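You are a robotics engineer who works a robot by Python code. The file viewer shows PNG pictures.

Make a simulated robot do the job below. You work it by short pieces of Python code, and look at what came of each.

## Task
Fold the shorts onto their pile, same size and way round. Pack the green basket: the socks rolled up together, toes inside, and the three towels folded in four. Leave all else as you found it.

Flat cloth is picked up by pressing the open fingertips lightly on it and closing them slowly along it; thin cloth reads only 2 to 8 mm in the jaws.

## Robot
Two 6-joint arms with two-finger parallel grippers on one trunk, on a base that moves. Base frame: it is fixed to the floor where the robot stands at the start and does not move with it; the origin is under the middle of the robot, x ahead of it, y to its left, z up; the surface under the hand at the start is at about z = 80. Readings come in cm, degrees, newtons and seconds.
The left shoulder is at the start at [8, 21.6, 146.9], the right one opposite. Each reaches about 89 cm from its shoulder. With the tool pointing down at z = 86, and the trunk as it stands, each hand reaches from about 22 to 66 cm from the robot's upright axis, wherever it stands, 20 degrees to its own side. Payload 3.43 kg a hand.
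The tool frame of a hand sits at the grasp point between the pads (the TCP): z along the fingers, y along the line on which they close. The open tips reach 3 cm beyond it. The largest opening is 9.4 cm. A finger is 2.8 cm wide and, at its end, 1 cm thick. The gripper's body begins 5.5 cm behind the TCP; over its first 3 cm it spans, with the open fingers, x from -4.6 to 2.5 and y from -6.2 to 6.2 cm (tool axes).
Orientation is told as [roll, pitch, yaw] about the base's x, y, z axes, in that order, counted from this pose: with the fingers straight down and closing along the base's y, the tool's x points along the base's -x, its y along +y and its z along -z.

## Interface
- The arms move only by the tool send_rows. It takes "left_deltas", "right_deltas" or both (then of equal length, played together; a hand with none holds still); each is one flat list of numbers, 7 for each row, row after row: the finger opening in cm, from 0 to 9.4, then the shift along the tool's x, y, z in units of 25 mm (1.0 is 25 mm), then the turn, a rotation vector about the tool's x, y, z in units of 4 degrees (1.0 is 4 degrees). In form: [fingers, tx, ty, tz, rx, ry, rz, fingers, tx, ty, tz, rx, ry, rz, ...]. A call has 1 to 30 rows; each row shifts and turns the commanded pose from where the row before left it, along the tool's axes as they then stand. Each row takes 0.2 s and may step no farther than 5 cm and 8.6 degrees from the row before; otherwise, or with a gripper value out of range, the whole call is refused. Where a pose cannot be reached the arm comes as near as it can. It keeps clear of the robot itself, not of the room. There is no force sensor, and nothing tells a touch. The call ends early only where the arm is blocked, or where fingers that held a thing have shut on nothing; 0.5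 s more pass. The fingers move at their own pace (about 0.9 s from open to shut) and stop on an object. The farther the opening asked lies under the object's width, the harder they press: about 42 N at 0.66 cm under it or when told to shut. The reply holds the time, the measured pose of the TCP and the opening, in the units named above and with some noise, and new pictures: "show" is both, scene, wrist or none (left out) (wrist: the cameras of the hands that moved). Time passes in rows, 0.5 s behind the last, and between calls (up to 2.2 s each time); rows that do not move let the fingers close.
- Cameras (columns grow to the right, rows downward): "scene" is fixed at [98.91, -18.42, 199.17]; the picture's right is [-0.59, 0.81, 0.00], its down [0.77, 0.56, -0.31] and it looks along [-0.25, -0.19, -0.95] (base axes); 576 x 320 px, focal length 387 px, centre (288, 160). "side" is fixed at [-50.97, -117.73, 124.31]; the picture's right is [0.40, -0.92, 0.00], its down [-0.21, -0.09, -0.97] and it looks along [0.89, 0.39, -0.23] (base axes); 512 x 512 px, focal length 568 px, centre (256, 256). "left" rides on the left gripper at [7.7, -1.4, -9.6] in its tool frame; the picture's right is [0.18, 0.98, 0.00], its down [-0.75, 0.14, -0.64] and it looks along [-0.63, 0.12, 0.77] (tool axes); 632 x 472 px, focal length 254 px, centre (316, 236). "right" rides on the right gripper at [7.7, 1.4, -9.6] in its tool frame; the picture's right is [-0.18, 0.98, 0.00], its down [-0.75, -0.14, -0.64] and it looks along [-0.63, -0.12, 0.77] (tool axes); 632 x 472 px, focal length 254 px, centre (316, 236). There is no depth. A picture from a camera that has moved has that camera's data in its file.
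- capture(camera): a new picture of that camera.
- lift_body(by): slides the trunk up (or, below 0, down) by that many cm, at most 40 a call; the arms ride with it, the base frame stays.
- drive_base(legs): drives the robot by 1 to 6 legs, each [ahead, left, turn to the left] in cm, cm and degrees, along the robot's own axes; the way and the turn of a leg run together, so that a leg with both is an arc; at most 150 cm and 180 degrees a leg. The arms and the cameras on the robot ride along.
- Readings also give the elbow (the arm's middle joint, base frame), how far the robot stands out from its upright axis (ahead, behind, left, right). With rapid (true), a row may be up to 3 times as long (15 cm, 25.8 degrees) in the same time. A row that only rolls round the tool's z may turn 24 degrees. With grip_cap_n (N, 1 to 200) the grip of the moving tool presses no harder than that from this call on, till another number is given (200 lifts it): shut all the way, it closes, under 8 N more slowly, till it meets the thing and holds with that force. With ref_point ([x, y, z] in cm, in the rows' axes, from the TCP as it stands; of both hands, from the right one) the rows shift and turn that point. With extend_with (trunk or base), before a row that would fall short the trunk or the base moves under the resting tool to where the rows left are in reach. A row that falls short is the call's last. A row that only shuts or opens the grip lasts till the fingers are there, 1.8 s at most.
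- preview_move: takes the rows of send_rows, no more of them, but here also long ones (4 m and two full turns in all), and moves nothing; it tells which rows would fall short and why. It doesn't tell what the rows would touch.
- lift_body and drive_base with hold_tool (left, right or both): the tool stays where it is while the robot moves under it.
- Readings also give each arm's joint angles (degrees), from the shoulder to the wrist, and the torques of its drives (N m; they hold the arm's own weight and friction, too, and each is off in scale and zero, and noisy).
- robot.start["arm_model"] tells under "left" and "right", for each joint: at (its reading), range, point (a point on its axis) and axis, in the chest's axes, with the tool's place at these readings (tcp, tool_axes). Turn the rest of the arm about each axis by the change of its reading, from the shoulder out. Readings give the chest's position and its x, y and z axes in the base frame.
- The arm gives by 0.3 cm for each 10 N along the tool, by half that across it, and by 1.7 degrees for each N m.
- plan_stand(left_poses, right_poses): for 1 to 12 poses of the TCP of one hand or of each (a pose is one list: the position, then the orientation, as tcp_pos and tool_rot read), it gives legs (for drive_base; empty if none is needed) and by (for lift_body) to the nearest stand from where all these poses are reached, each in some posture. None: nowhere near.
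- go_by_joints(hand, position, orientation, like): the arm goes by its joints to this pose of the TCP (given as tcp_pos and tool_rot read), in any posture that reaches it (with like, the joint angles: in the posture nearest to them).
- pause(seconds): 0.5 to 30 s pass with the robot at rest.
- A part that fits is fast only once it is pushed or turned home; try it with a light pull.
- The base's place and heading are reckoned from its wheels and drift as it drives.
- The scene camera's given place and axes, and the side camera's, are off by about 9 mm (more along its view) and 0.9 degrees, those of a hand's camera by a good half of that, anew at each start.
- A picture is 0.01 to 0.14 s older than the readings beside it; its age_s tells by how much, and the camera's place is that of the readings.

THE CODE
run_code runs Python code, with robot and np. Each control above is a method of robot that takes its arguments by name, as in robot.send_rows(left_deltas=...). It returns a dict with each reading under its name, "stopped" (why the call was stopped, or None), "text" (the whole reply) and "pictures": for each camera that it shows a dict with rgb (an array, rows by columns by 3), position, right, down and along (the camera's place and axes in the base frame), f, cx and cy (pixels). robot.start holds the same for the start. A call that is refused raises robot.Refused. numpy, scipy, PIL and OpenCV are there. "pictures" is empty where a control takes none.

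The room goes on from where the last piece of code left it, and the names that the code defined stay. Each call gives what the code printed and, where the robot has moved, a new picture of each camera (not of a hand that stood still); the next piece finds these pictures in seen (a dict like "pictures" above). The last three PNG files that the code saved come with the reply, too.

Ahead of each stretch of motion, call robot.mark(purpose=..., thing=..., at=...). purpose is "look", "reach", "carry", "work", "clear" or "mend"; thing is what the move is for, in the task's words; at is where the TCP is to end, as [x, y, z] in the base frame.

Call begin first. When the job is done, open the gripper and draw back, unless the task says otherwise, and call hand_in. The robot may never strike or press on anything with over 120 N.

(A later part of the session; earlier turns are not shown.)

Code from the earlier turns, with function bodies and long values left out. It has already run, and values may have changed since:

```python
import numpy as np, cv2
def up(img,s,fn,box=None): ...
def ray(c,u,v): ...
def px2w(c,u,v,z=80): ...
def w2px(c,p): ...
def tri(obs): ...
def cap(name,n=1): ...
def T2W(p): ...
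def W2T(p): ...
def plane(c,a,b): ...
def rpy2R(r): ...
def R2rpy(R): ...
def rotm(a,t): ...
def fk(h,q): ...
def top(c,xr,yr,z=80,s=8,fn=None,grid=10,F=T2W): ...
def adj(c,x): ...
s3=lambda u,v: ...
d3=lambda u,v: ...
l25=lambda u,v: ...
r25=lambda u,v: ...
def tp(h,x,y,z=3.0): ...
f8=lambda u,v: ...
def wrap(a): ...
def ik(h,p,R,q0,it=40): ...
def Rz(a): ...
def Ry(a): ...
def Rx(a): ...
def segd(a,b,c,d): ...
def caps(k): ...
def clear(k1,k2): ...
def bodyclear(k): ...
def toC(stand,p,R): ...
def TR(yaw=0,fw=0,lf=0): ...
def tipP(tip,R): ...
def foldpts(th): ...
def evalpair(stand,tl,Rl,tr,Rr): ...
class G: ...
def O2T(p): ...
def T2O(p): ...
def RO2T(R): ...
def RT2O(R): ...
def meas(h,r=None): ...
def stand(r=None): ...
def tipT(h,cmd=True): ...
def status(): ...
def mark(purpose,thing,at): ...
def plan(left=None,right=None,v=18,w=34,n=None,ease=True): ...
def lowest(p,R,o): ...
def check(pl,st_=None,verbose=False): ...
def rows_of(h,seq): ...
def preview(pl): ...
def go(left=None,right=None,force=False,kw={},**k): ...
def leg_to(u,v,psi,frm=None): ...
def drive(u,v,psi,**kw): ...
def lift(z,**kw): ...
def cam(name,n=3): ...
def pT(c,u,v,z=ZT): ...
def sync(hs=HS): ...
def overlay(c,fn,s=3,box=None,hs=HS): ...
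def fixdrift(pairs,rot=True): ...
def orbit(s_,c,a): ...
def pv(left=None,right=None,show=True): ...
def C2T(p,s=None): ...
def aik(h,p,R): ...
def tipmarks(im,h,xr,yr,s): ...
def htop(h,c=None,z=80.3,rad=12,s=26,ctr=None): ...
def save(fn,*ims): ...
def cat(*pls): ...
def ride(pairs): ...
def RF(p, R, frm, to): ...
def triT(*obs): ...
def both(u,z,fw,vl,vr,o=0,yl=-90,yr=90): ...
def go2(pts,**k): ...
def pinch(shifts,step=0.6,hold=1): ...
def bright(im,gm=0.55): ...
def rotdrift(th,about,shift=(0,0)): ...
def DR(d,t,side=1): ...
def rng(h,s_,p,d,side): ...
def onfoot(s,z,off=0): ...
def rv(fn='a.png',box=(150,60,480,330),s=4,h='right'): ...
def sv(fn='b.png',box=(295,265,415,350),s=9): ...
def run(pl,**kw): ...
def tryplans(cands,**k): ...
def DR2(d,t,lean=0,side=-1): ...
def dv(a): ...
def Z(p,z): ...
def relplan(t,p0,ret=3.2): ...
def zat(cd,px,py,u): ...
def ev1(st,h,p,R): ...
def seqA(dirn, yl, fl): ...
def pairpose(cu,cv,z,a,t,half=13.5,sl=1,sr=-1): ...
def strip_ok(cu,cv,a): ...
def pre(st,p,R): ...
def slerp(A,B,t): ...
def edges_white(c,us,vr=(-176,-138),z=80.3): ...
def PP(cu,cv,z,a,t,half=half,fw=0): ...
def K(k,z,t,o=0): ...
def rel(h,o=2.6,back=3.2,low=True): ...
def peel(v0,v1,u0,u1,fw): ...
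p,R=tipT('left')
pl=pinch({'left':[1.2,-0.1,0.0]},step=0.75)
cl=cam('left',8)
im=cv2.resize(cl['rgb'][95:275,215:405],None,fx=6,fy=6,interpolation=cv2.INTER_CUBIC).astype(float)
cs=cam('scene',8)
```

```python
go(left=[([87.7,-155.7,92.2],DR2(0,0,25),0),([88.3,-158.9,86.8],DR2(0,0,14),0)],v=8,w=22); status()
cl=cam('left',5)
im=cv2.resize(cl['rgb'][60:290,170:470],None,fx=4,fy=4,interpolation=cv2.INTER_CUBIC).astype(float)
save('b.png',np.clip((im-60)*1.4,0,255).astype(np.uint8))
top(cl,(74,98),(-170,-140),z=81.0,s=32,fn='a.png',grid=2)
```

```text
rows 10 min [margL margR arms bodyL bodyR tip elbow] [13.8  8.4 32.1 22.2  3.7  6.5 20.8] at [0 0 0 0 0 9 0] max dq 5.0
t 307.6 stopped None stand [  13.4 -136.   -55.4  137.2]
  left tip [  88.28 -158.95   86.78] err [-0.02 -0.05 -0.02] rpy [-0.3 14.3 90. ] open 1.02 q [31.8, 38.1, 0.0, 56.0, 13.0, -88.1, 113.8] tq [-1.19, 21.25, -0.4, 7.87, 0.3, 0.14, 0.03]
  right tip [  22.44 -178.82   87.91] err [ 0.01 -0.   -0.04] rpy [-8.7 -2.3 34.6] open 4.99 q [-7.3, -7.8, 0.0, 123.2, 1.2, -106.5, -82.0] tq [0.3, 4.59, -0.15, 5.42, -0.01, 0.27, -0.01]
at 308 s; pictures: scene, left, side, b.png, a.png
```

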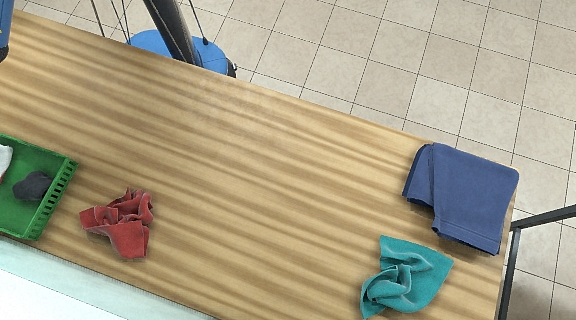

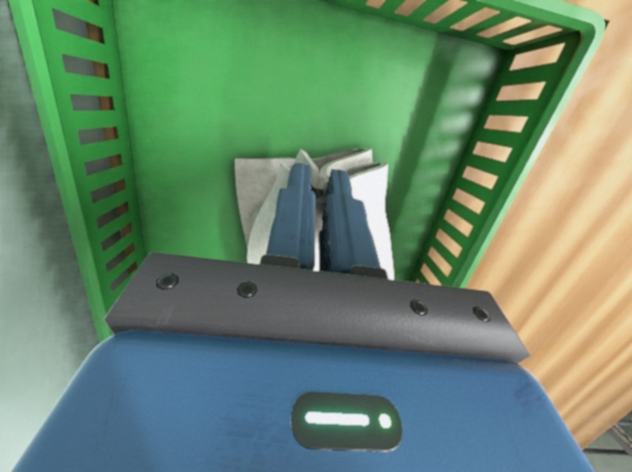

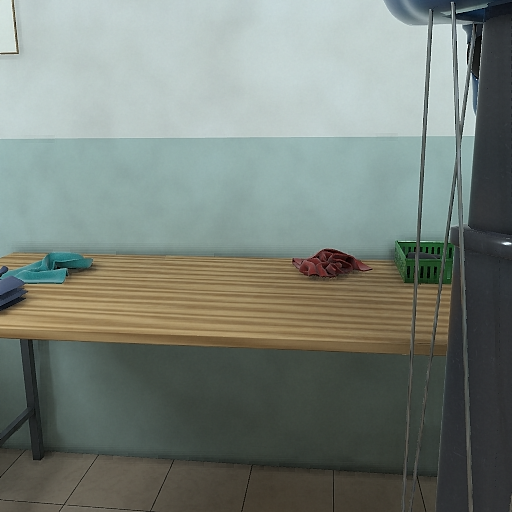

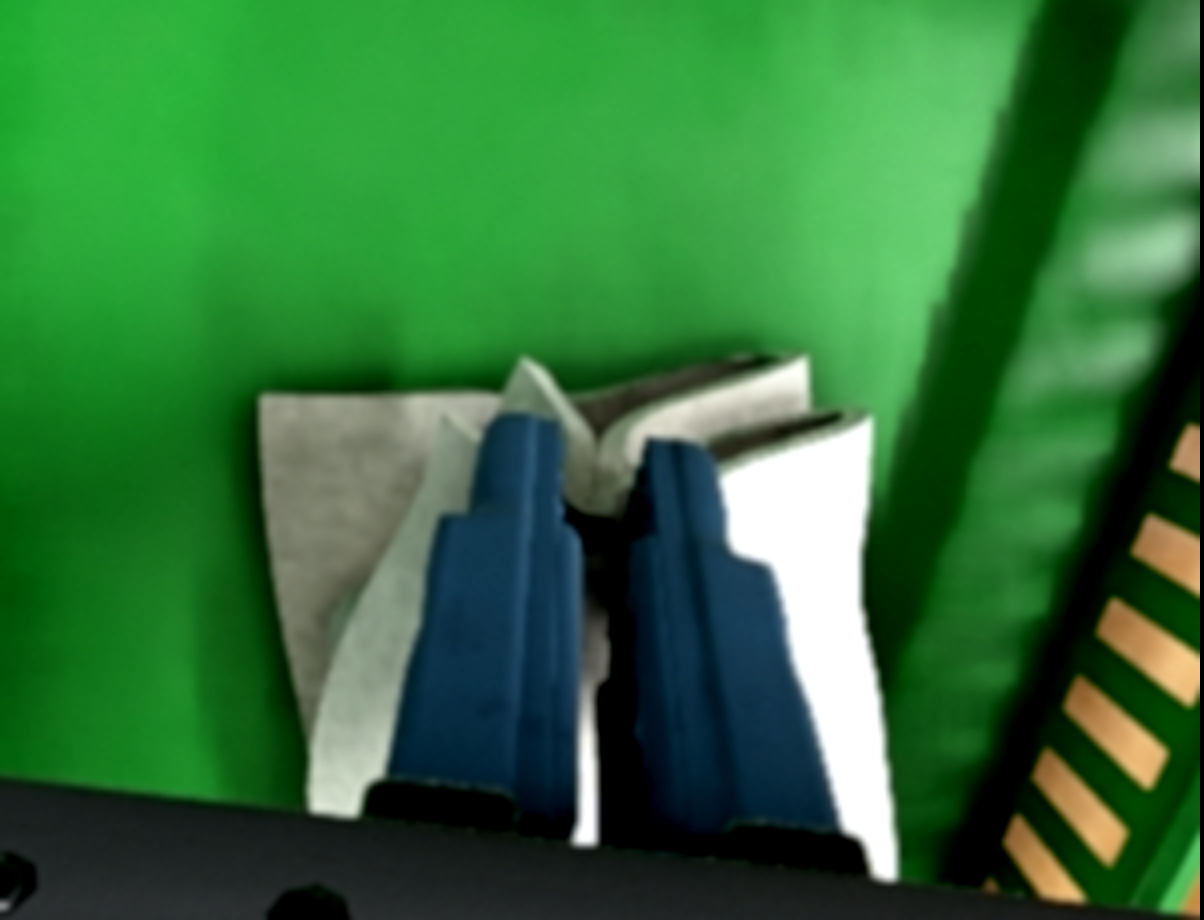

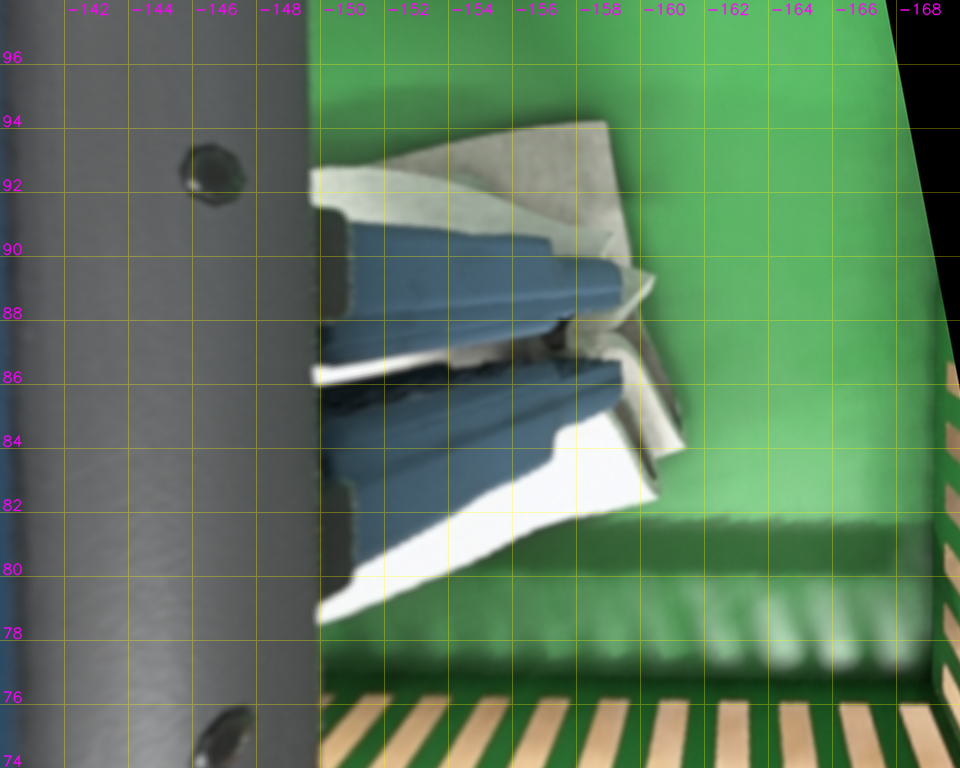

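```python
R4=DR2(4,0,2)
go(left=[([88.7,-159.0,84],DR2(2,0,7),0),([88.8,-159.0,82.0],R4,0)],v=6,w=20)
go(left=[([88.8,-159.0,82.2],R4,2.8),([88.8,-159.0,83.0],R4,5.2),([88.5,-158.6,87],DR2(3,2,4),5.6),([86,-157,93],DR2(0,6,8),5.6)],v=6,w=20); status()
cl=cam('left',5)
im=cv2.resize(cl['rgb'][30:290,170:470],None,fx=4,fy=4,interpolation=cv2.INTER_CUBIC).astype(float)
save('b.png',np.clip((im-60)*1.4,0,255).astype(np.uint8))
top(cl,(74,100),(-170,-136),z=81.5,s=30,fn='a.png',grid=2)
```

```text
rows 6 min [margL margR arms bodyL bodyR tip elbow] [ 2.9  8.4 32.1 25.8  3.7  2.  20.8] at [5 0 0 0 0 5 0] max dq 7.0
rows 14 min [margL margR arms bodyL bodyR tip elbow] [ 2.8  8.5 32.1 22.5  3.7  2.  20.8] at [ 0  0  0 13  0  0  0] max dq 6.0
t 312.5 stopped None stand [  13.4 -136.   -55.4  137.2]
  left tip [  86.07 -157.02   92.96] err [ 0.07 -0.02 -0.04] rpy [-6.   7.9 90.2] open 5.62 q [29.2, 31.9, 0.0, 78.7, 4.5, -101.7, 118.0] tq [-1.78, 20.08, -0.61, 6.89, 0.09, 0.09, 0.19]
  right tip [  22.45 -178.83   87.91] err [ 0.03 -0.02 -0.04] rpy [-8.7 -2.3 34.6] open 4.99 q [-7.3, -7.8, 0.0, 123.2, 1.2, -106.5, -82.0] tq [0.19, 4.53, -0.13, 5.48, 0.0, 0.24, -0.01]
at 312 s; pictures: scene, left, side, b.png, a.png
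```

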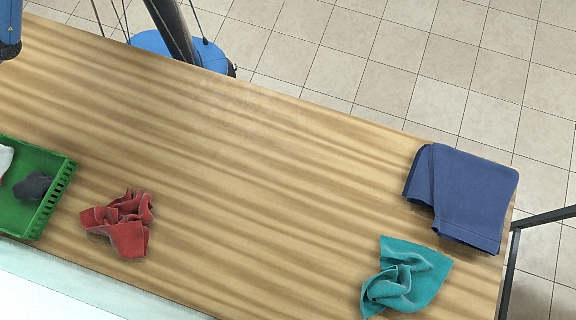

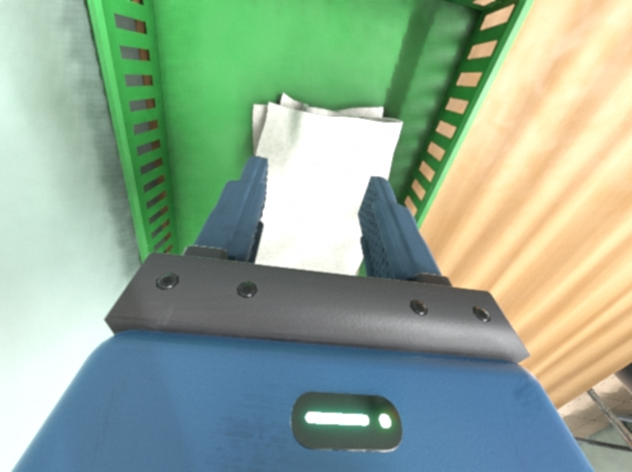

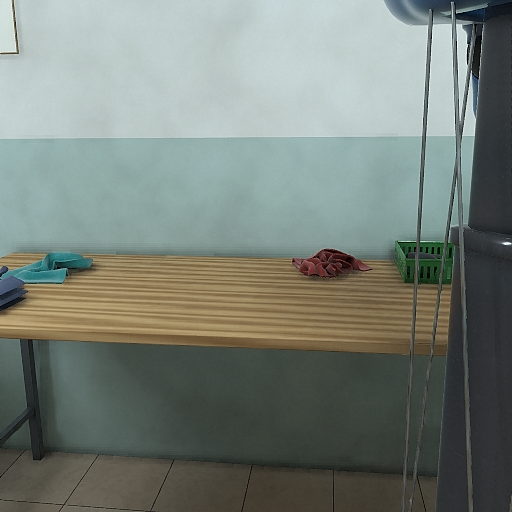

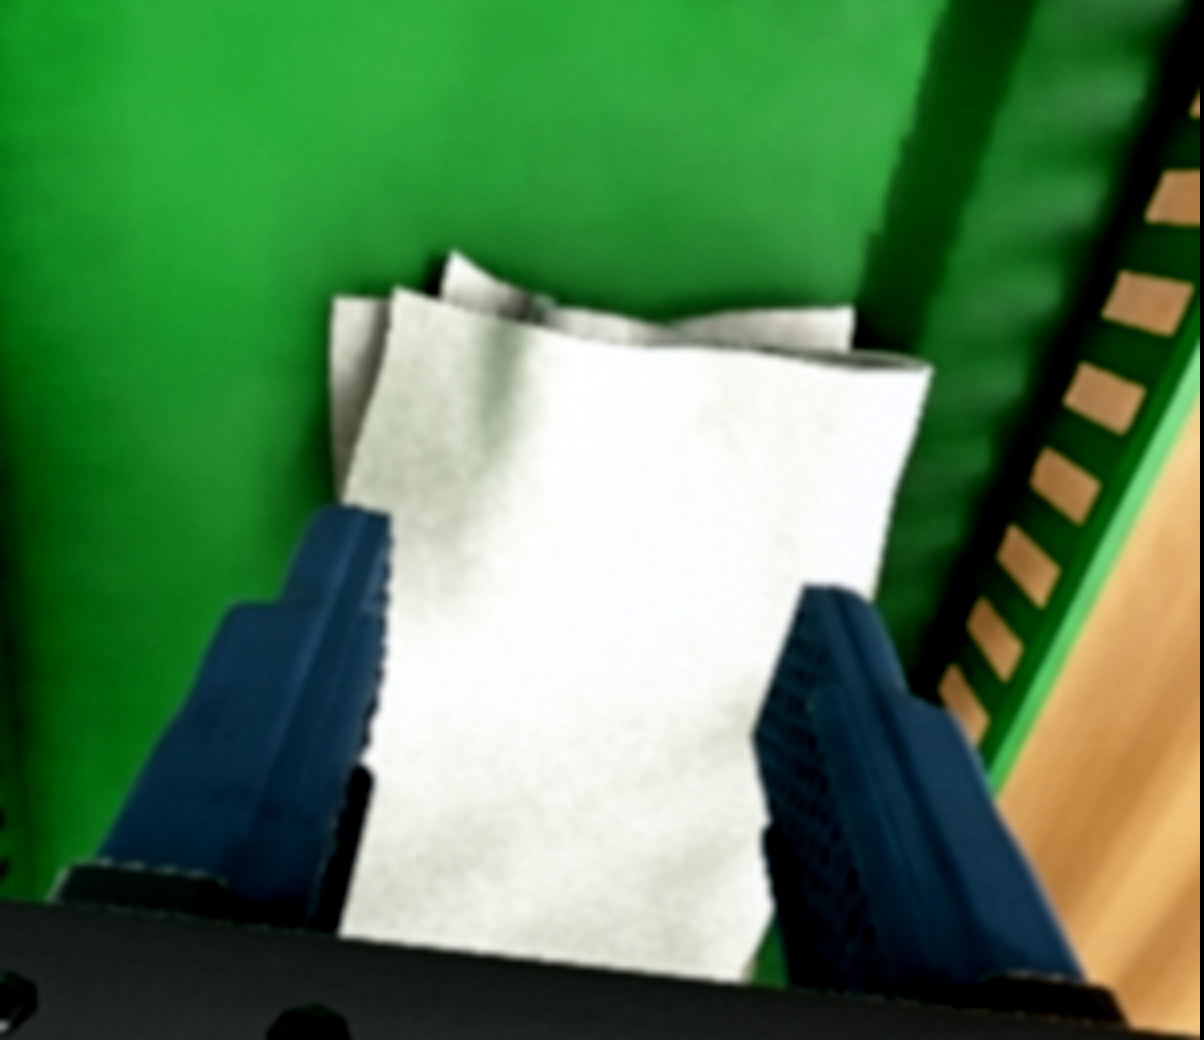

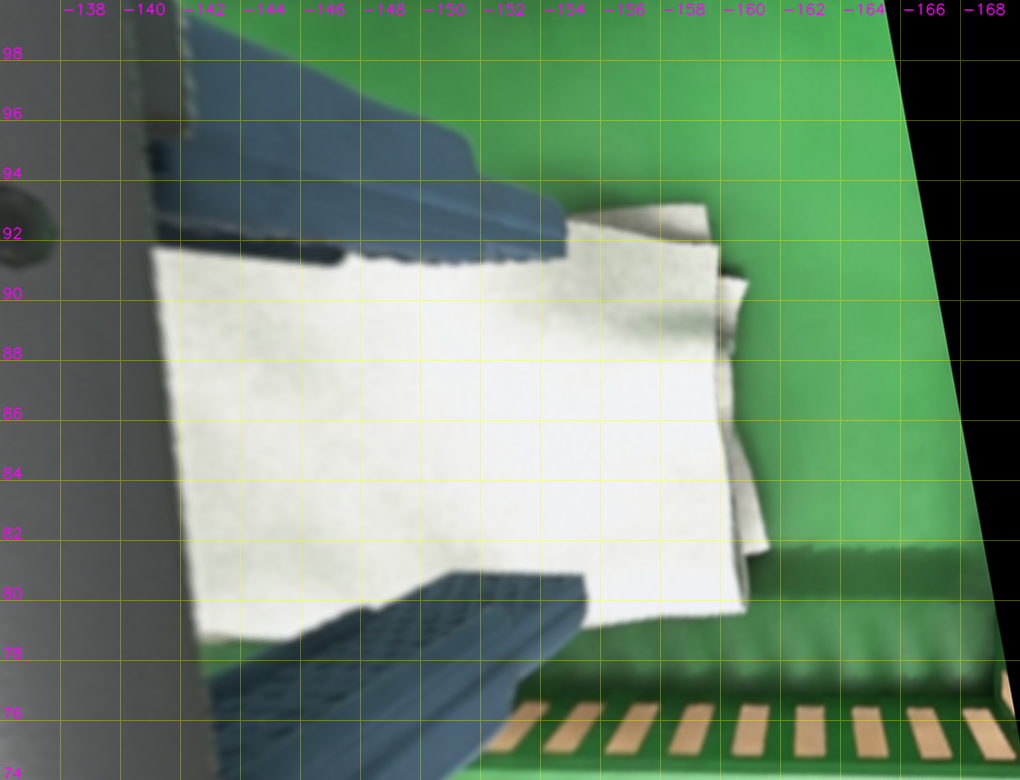

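```python
cl=cam('left',16)
im=cv2.resize(cl['rgb'][80:170,235:415],None,fx=7,fy=7,interpolation=cv2.INTER_LANCZOS4).astype(float)
save('a.png',np.clip((im-40)*1.2,0,255).astype(np.uint8))
im=cv2.resize(cl['rgb'][85:290,235:415],None,fx=5,fy=5,interpolation=cv2.INTER_LANCZOS4).astype(float)
save('b.png',np.clip((im-170)*3,0,255).astype(np.uint8))
print(W2T(cl['position']))
```

```text
[  85.90489876 -162.60214007  106.95746305]
at 312 s; pictures: a.png, b.png
```

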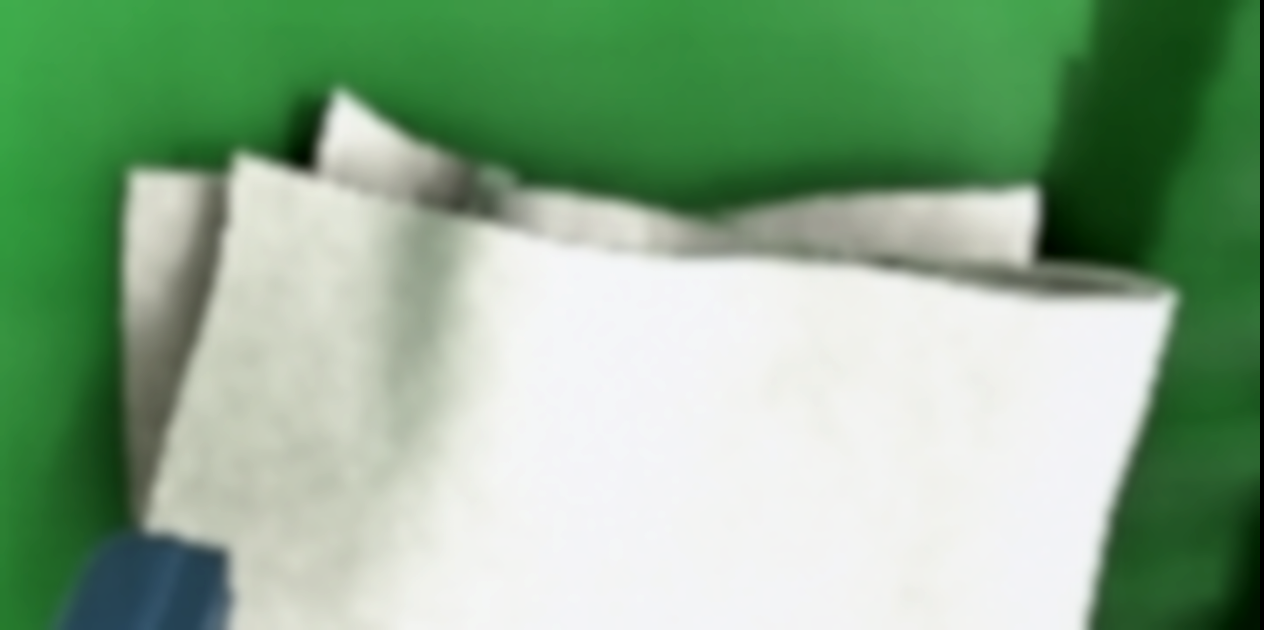

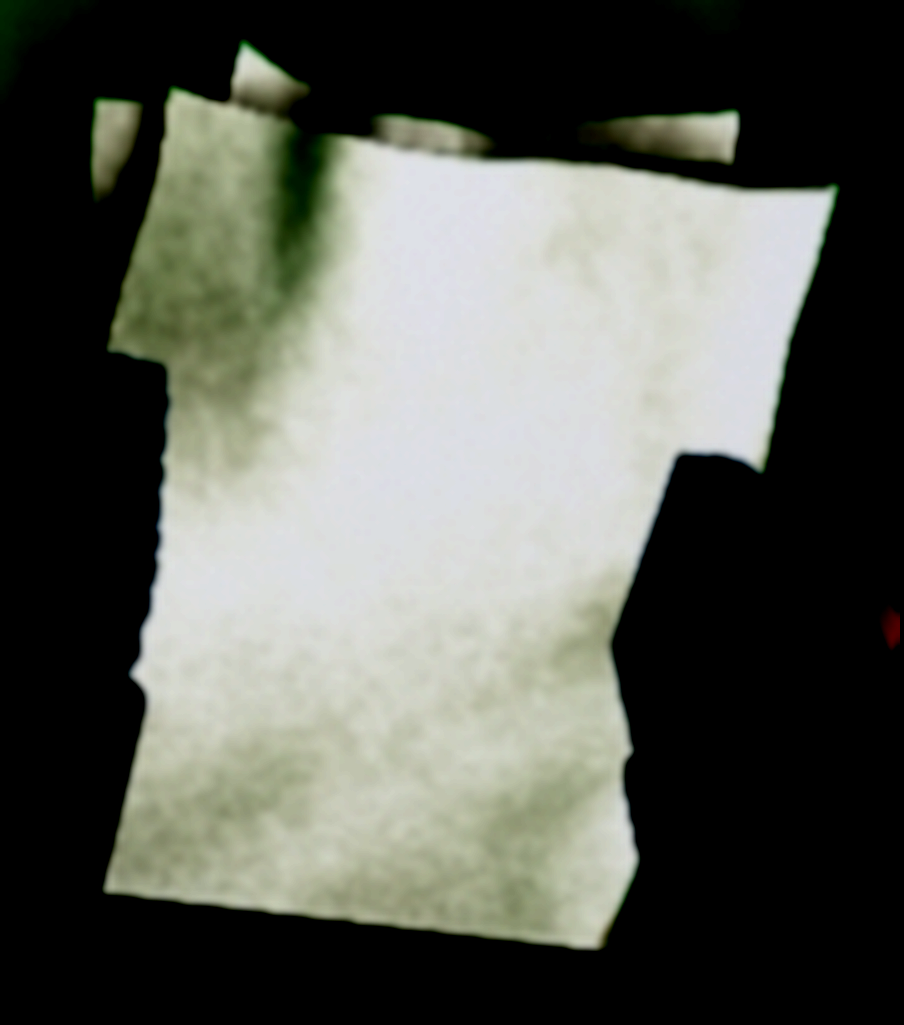

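```python
mark('look','white towel',[86.5,-163.3,85])
go(left=[([86.5,-162.5,89],DR2(0,9,-6),8),([86.5,-163.3,85.3],DR2(0,11,-14),9.0)],v=10,w=28); status()
cl=cam('left',10)
im=cv2.resize(cl['rgb'][90:290,190:450],None,fx=5,fy=5,interpolation=cv2.INTER_LANCZOS4).astype(float)
save('a.png',np.clip((im-30)*1.15,0,255).astype(np.uint8))
```

```text
rows 8 min [margL margR arms bodyL bodyR tip elbow] [ 6.5  8.4 32.1 22.7  3.7  3.9 20.8] at [7 0 0 0 0 7 0] max dq 9.0
t 314.3 stopped None stand [  13.4 -136.   -55.4  137.2]
  left tip [  86.52 -163.3    85.29] err [ 0.02 -0.   -0.01] rpy [-10.9 -13.9  89.9] open 8.88 q [15.6, 47.5, 0.0, 35.1, -17.7, -83.2, 130.5] tq [-0.95, 22.76, -1.16, 7.56, -0.27, -0.11, 0.06]
  right tip [  22.45 -178.83   87.9 ] err [ 0.03 -0.02 -0.05] rpy [-8.7 -2.3 34.6] open 4.99 q [-7.3, -7.8, 0.0, 123.2, 1.2, -106.5, -82.0] tq [0.33, 4.59, -0.27, 5.32, 0.0, 0.19, -0.02]
at 314 s; pictures: scene, left, side, a.png
```

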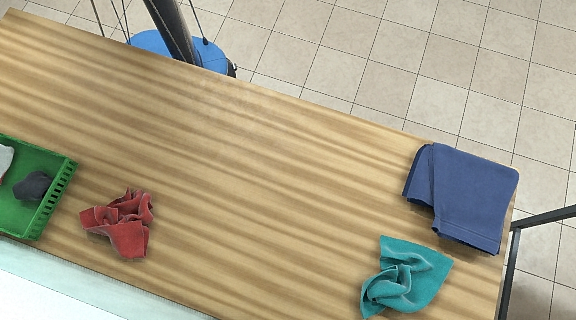

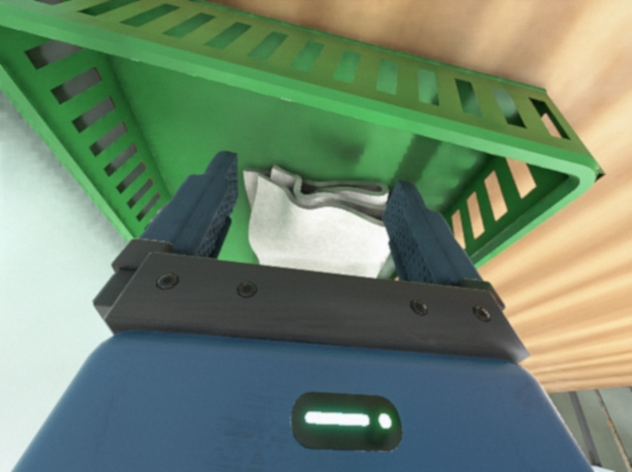

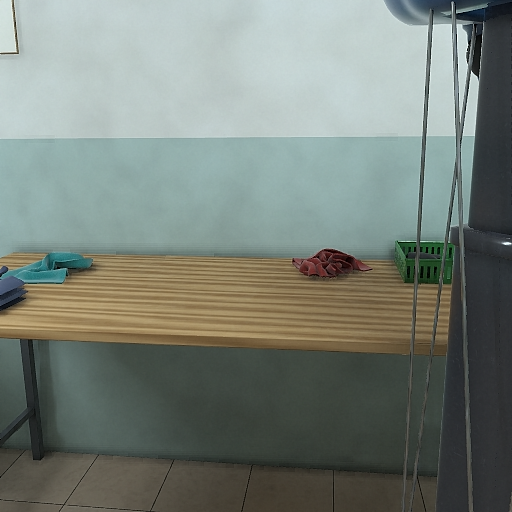

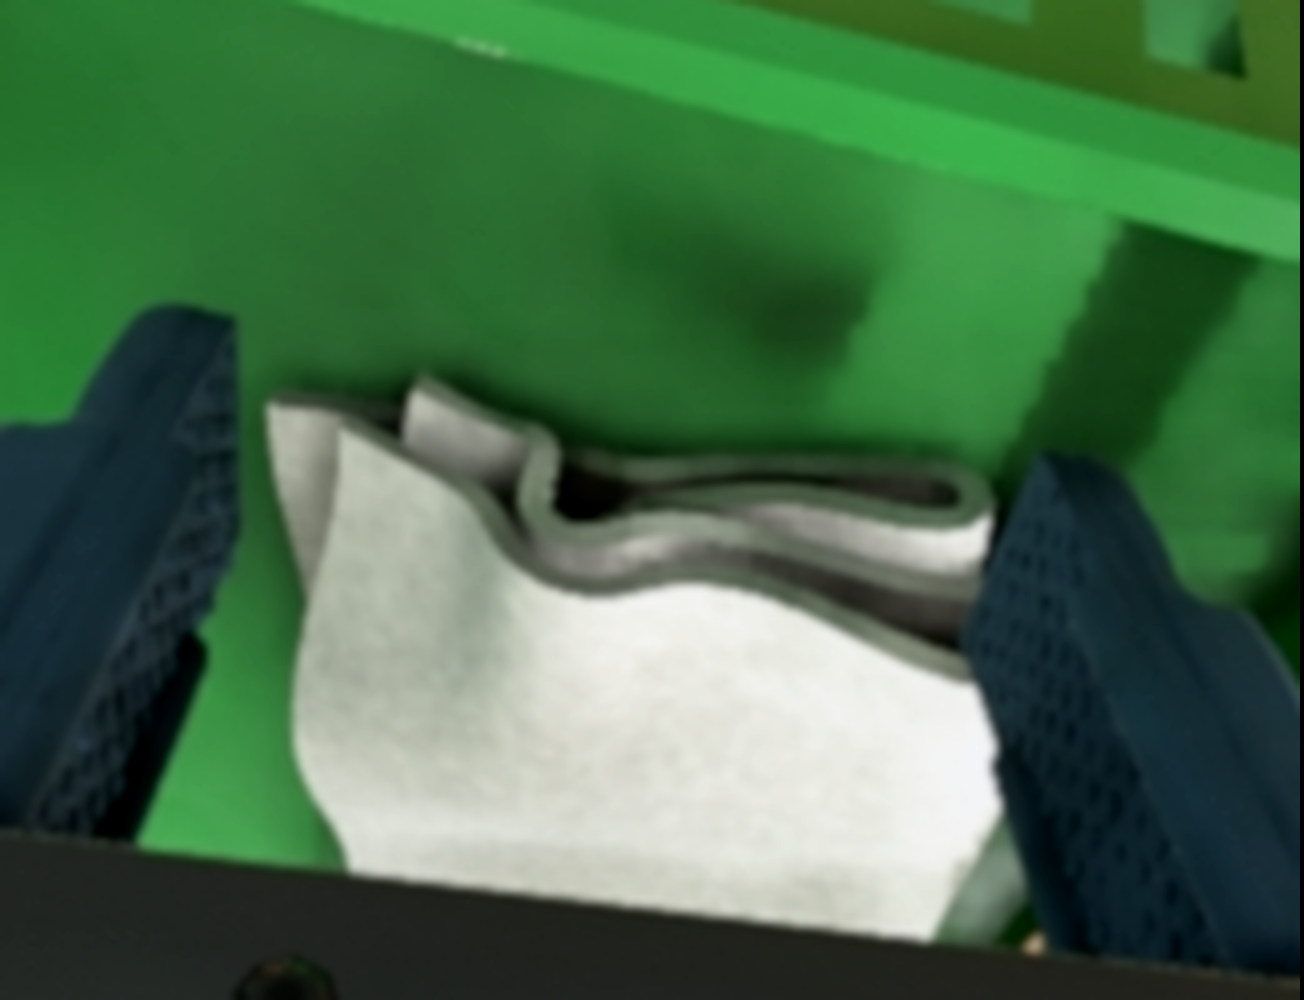

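```python
R4=DR2(3,0,1); a=np.array([88.3,-158.4,81.7])
mark('mend','white towel',a)
go(left=[([87.6,-160.5,86],DR2(1,5,-5),5.5),(a+[0,0,2.8],R4,4.2),(a,R4,4.2)],v=8,w=25); status()
run(pinch({'left':[-0.6,0.9,0.0]},step=0.85)); status()
go(left=[([88,-157.3,84.5],DR2(2,0,6),0),([89,-156.3,88.3],DR2(0,0,14),0)],v=7,w=22); status()
cl=cam('left',8)
im=cv2.resize(cl['rgb'][60:290,170:470],None,fx=4,fy=4,interpolation=cv2.INTER_CUBIC).astype(float)
save('b.png',np.clip((im-40)*1.2,0,255).astype(np.uint8))
top(cl,(74,100),(-170,-140),z=81.0,s=32,fn='a.png',grid=2)
```

```text
rows 8 min [margL margR arms bodyL bodyR tip elbow] [ 4.6  8.4 32.1 27.   3.7  1.7 20.8] at [7 0 0 2 0 7 0] max dq 5.0
t 316.6 stopped None stand [  13.4 -136.   -55.3  137.2]
  left tip [  88.4  -158.47   81.93] err [ 0.1  -0.07  0.23] rpy [-0.1  1.2 92.9] open 4.16 q [27.7, 47.2, 0.0, 31.5, 1.0, -78.0, 120.4] tq [-1.53, 20.1, -0.73, 6.28, 0.07, 0.09, 0.18]
  right tip [  22.4  -178.82   87.9 ] err [-0.02 -0.   -0.05] rpy [-8.7 -2.3 34.6] open 4.99 q [-7.3, -7.8, 0.0, 123.2, 1.2, -106.5, -82.0] tq [0.31, 4.67, -0.34, 5.47, 0.01, 0.2, -0.01]
t 318.5 stopped None stand [  13.3 -136.   -55.3  137.2]
  left tip [  87.74 -157.64   82.09] err [ 0.04 -0.14  0.4 ] rpy [-0.2  1.2 92.8] open 1.22 q [28.0, 43.4, 0.0, 38.8, 0.9, -81.6, 120.0] tq [0.36, 18.48, -0.82, 5.67, 0.0, 0.2, 0.08]
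  right tip [  22.34 -178.81   87.93] err [-0.08  0.01 -0.02] rpy [-8.8 -2.4 34.6] open 4.99 q [-7.3, -7.8, 0.0, 123.2, 1.2, -106.5, -82.0] tq [0.38, 4.4, -0.2, 5.4, -0.01, 0.28, -0.02]
rows 7 min [margL margR arms bodyL bodyR tip elbow] [ 9.7  8.4 32.1 25.6  3.8  2.1 20.8] at [0 0 0 5 0 0 0] max dq 5.0
t 320.4 stopped None stand [  13.5 -136.   -55.4  137.2]
  left tip [  89.05 -156.29   88.25] err [ 0.05  0.01 -0.05] rpy [-0.2 13.8 90.1] open 1.12 q [34.4, 37.5, 0.0, 59.8, 12.8, -92.0, 112.1] tq [-1.12, 21.35, -0.58, 7.42, 0.36, 0.06, -0.04]
  right tip [  22.45 -178.84   87.91] err [ 0.02 -0.03 -0.04] rpy [-8.7 -2.3 34.6] open 4.99 q [-7.3, -7.8, 0.0, 123.2, 1.2, -106.6, -82.0] tq [0.24, 4.45, -0.27, 5.55, -0.01, 0.25, -0.01]
at 320 s; pictures: scene, left, side, b.png, a.png
```

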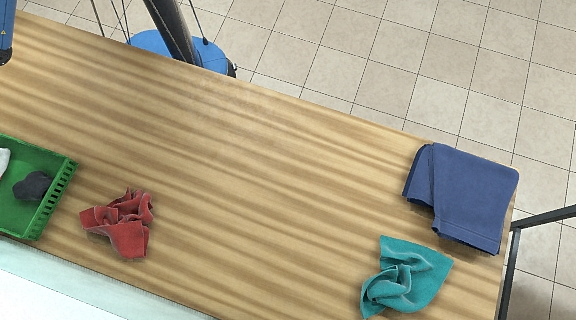

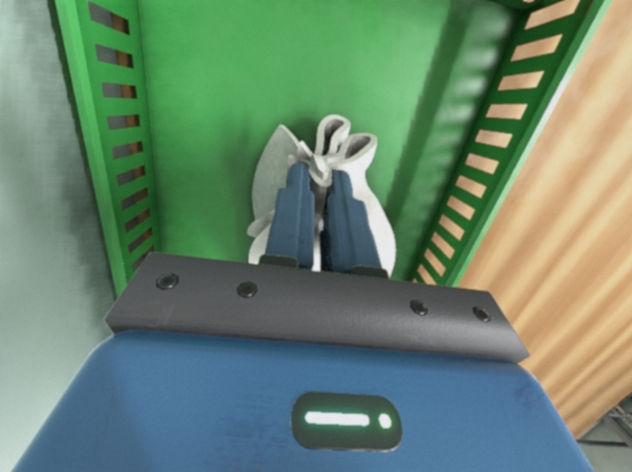

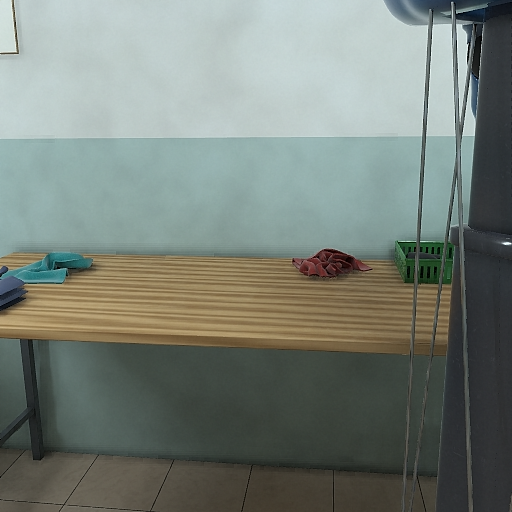

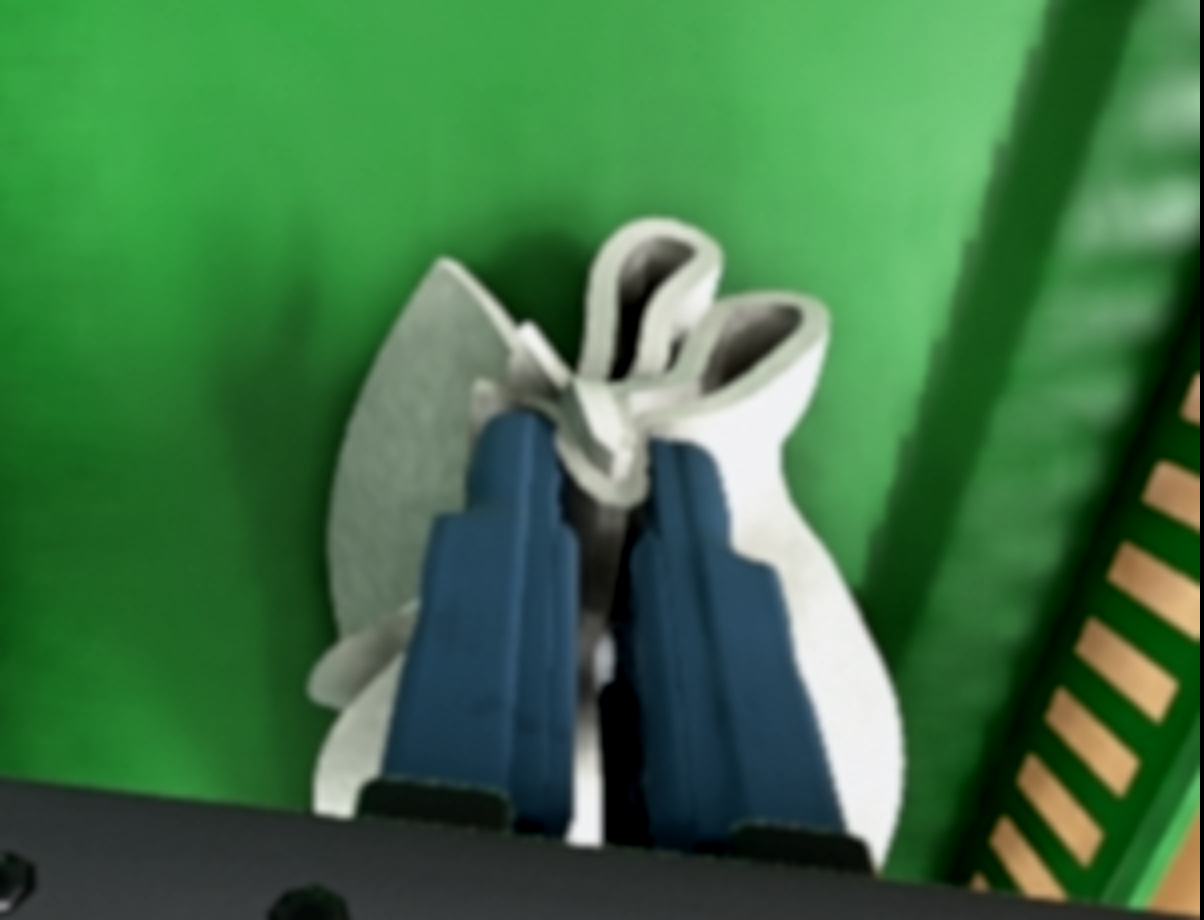

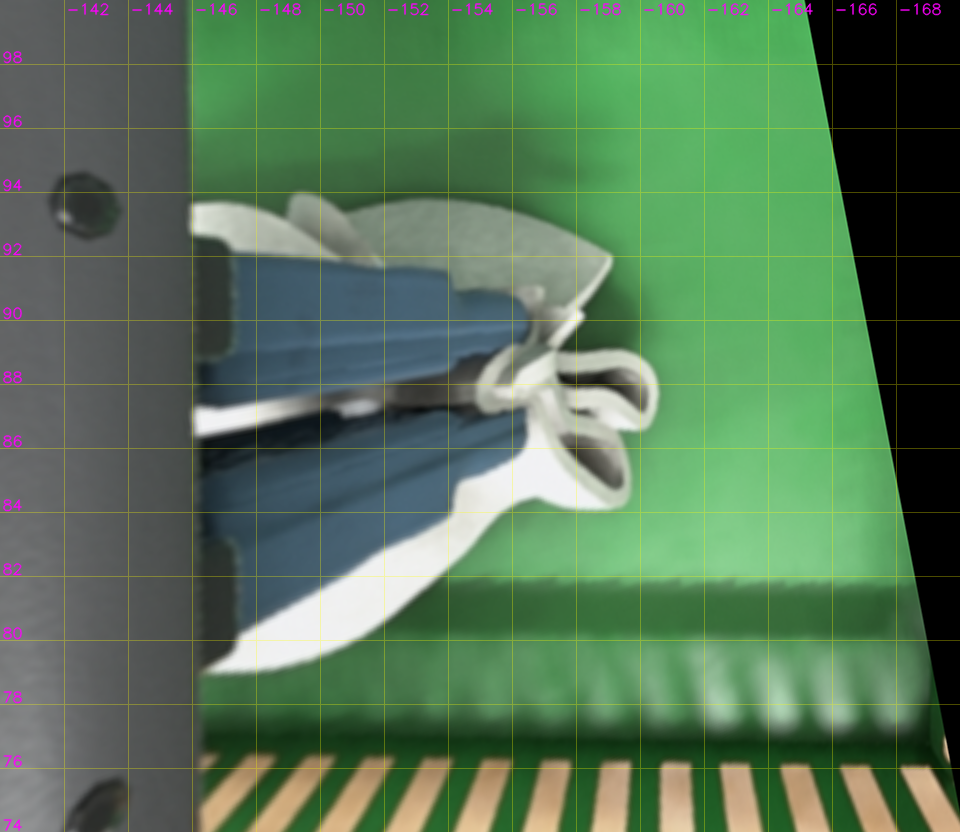

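```python
cl=cam('left',16)
im=cv2.resize(cl['rgb'][100:270,235:395],None,fx=7,fy=7,interpolation=cv2.INTER_LANCZOS4).astype(float)
g_=im[...,[0,2]].mean(2); save('a.png',np.clip((im-30)*1.35,0,255).astype(np.uint8))
cs=cam('scene',8); save('b.png',cv2.resize(cs['rgb'][120:210,0:70],None,fx=11,fy=11,interpolation=cv2.INTER_CUBIC))
```

```text
at 320 s; pictures: a.png, b.png
```

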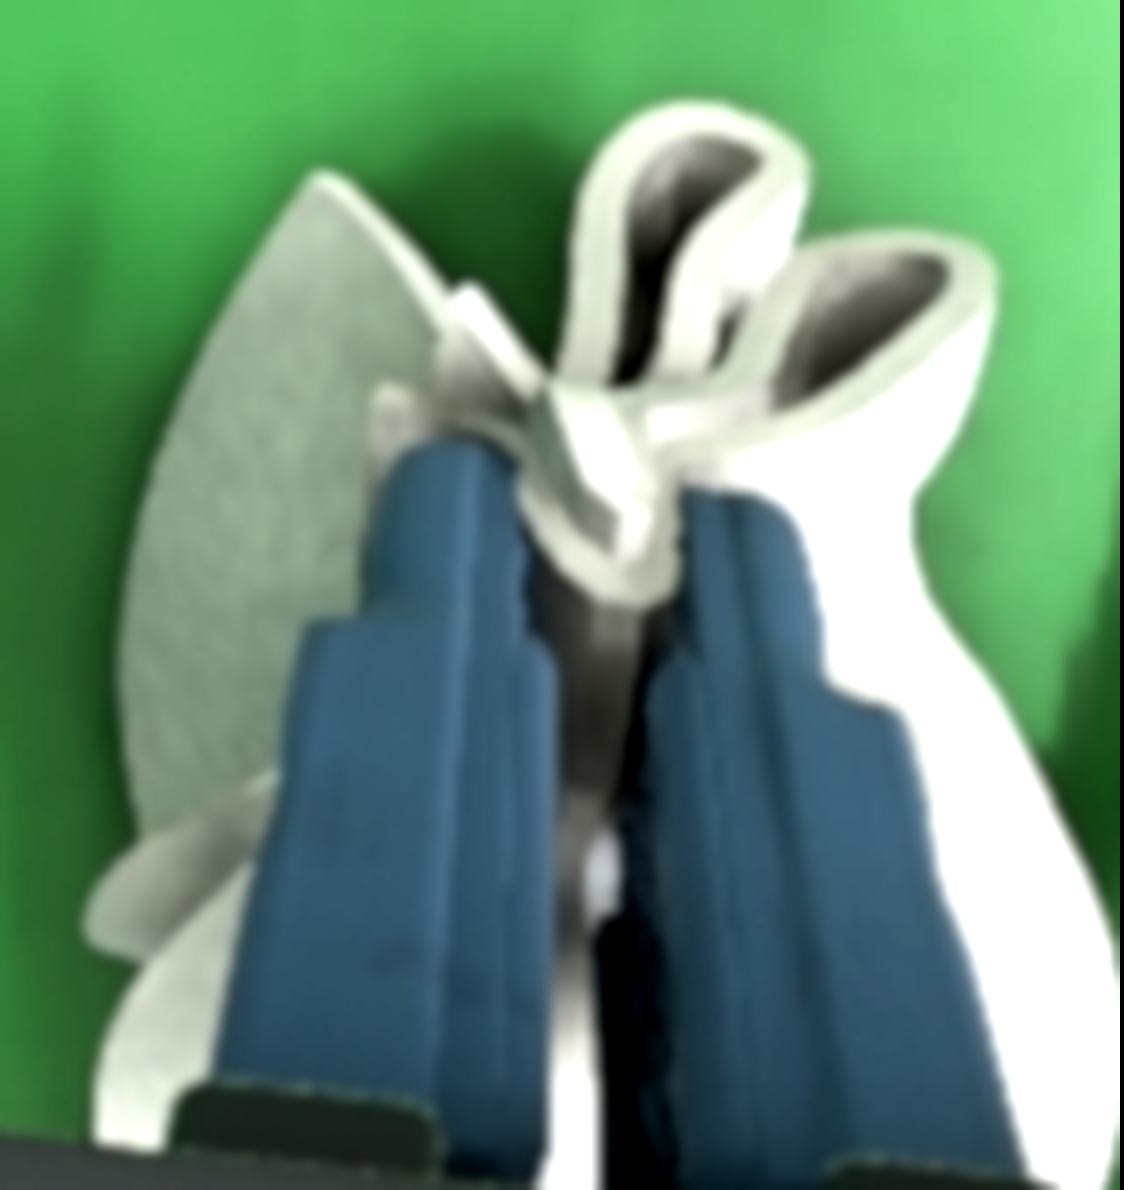

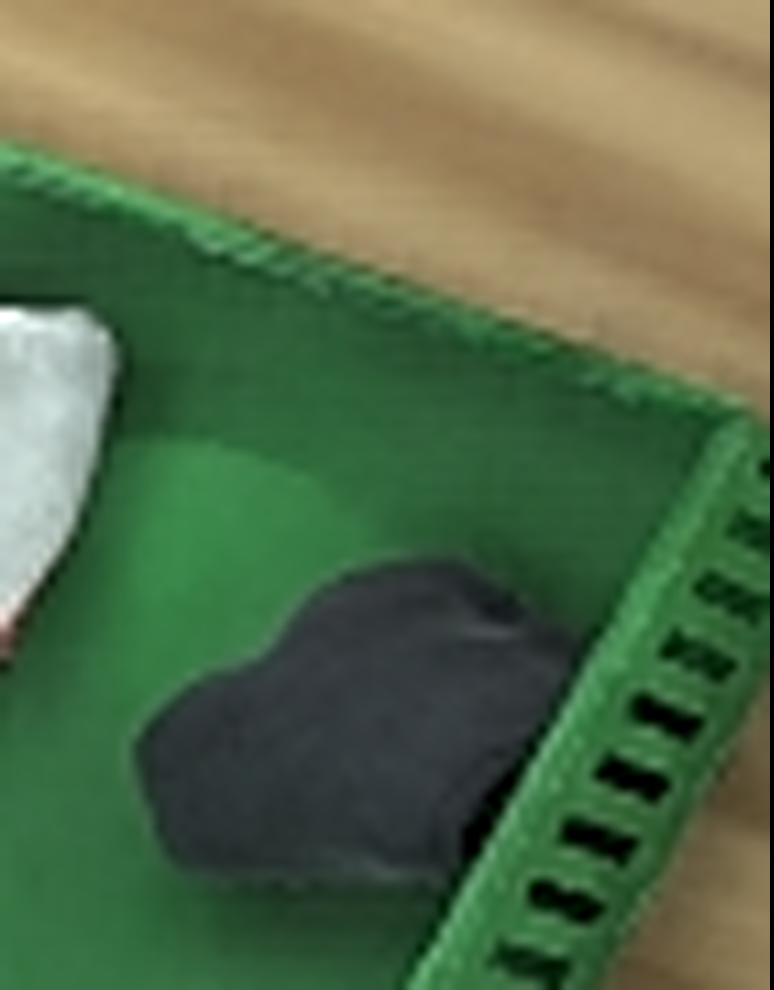

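```python
R4=DR2(1,2,9)
go(left=[([90.0,-157.2,86.4],DR2(0,1,11),0),([90.6,-157.7,85.4],R4,0)],v=5,w=20)
go(left=[([90.6,-157.7,85.7],R4,3.0),([90.4,-157.7,86.6],R4,6.5),([88.5,-159,89.5],DR2(0,6,2),8.5),([87,-160.5,89.5],DR2(0,9,-6),9.0)],v=6,w=20); status()
cl=cam('left',10)
im=cv2.resize(cl['rgb'][70:290,190:450],None,fx=5,fy=5,interpolation=cv2.INTER_LANCZOS4).astype(float)
save('b.png',np.clip((im-30)*1.15,0,255).astype(np.uint8))
top(cl,(74,100),(-170,-140),z=81.5,s=32,fn='a.png',grid=2)
```

```text
rows 6 min [margL margR arms bodyL bodyR tip elbow] [14.3  8.4 32.1 25.6  3.7  5.1 20.8] at [5 0 0 0 0 5 0] max dq 4.0
rows 11 min [margL margR arms bodyL bodyR tip elbow] [14.3  8.4 32.1 24.9  3.7  5.2 20.8] at [ 0  0  0 10  0  0  0] max dq 4.0
t 324.5 stopped None stand [  13.4 -136.   -55.4  137.2]
  left tip [  87.1  -160.54   89.49] err [ 0.1  -0.04 -0.01] rpy [-9.  -5.7 90.1] open 8.94 q [21.1, 39.2, 0.0, 59.5, -9.7, -94.3, 122.8] tq [-0.83, 21.01, -1.24, 7.99, -0.2, 0.06, 0.16]
  right tip [  22.43 -178.85   87.9 ] err [ 0.   -0.03 -0.05] rpy [-8.7 -2.3 34.6] open 4.99 q [-7.3, -7.8, 0.0, 123.2, 1.2, -106.5, -82.0] tq [0.36, 4.53, -0.26, 5.46, 0.03, 0.28, -0.02]
at 325 s; pictures: scene, left, side, b.png, a.png
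```

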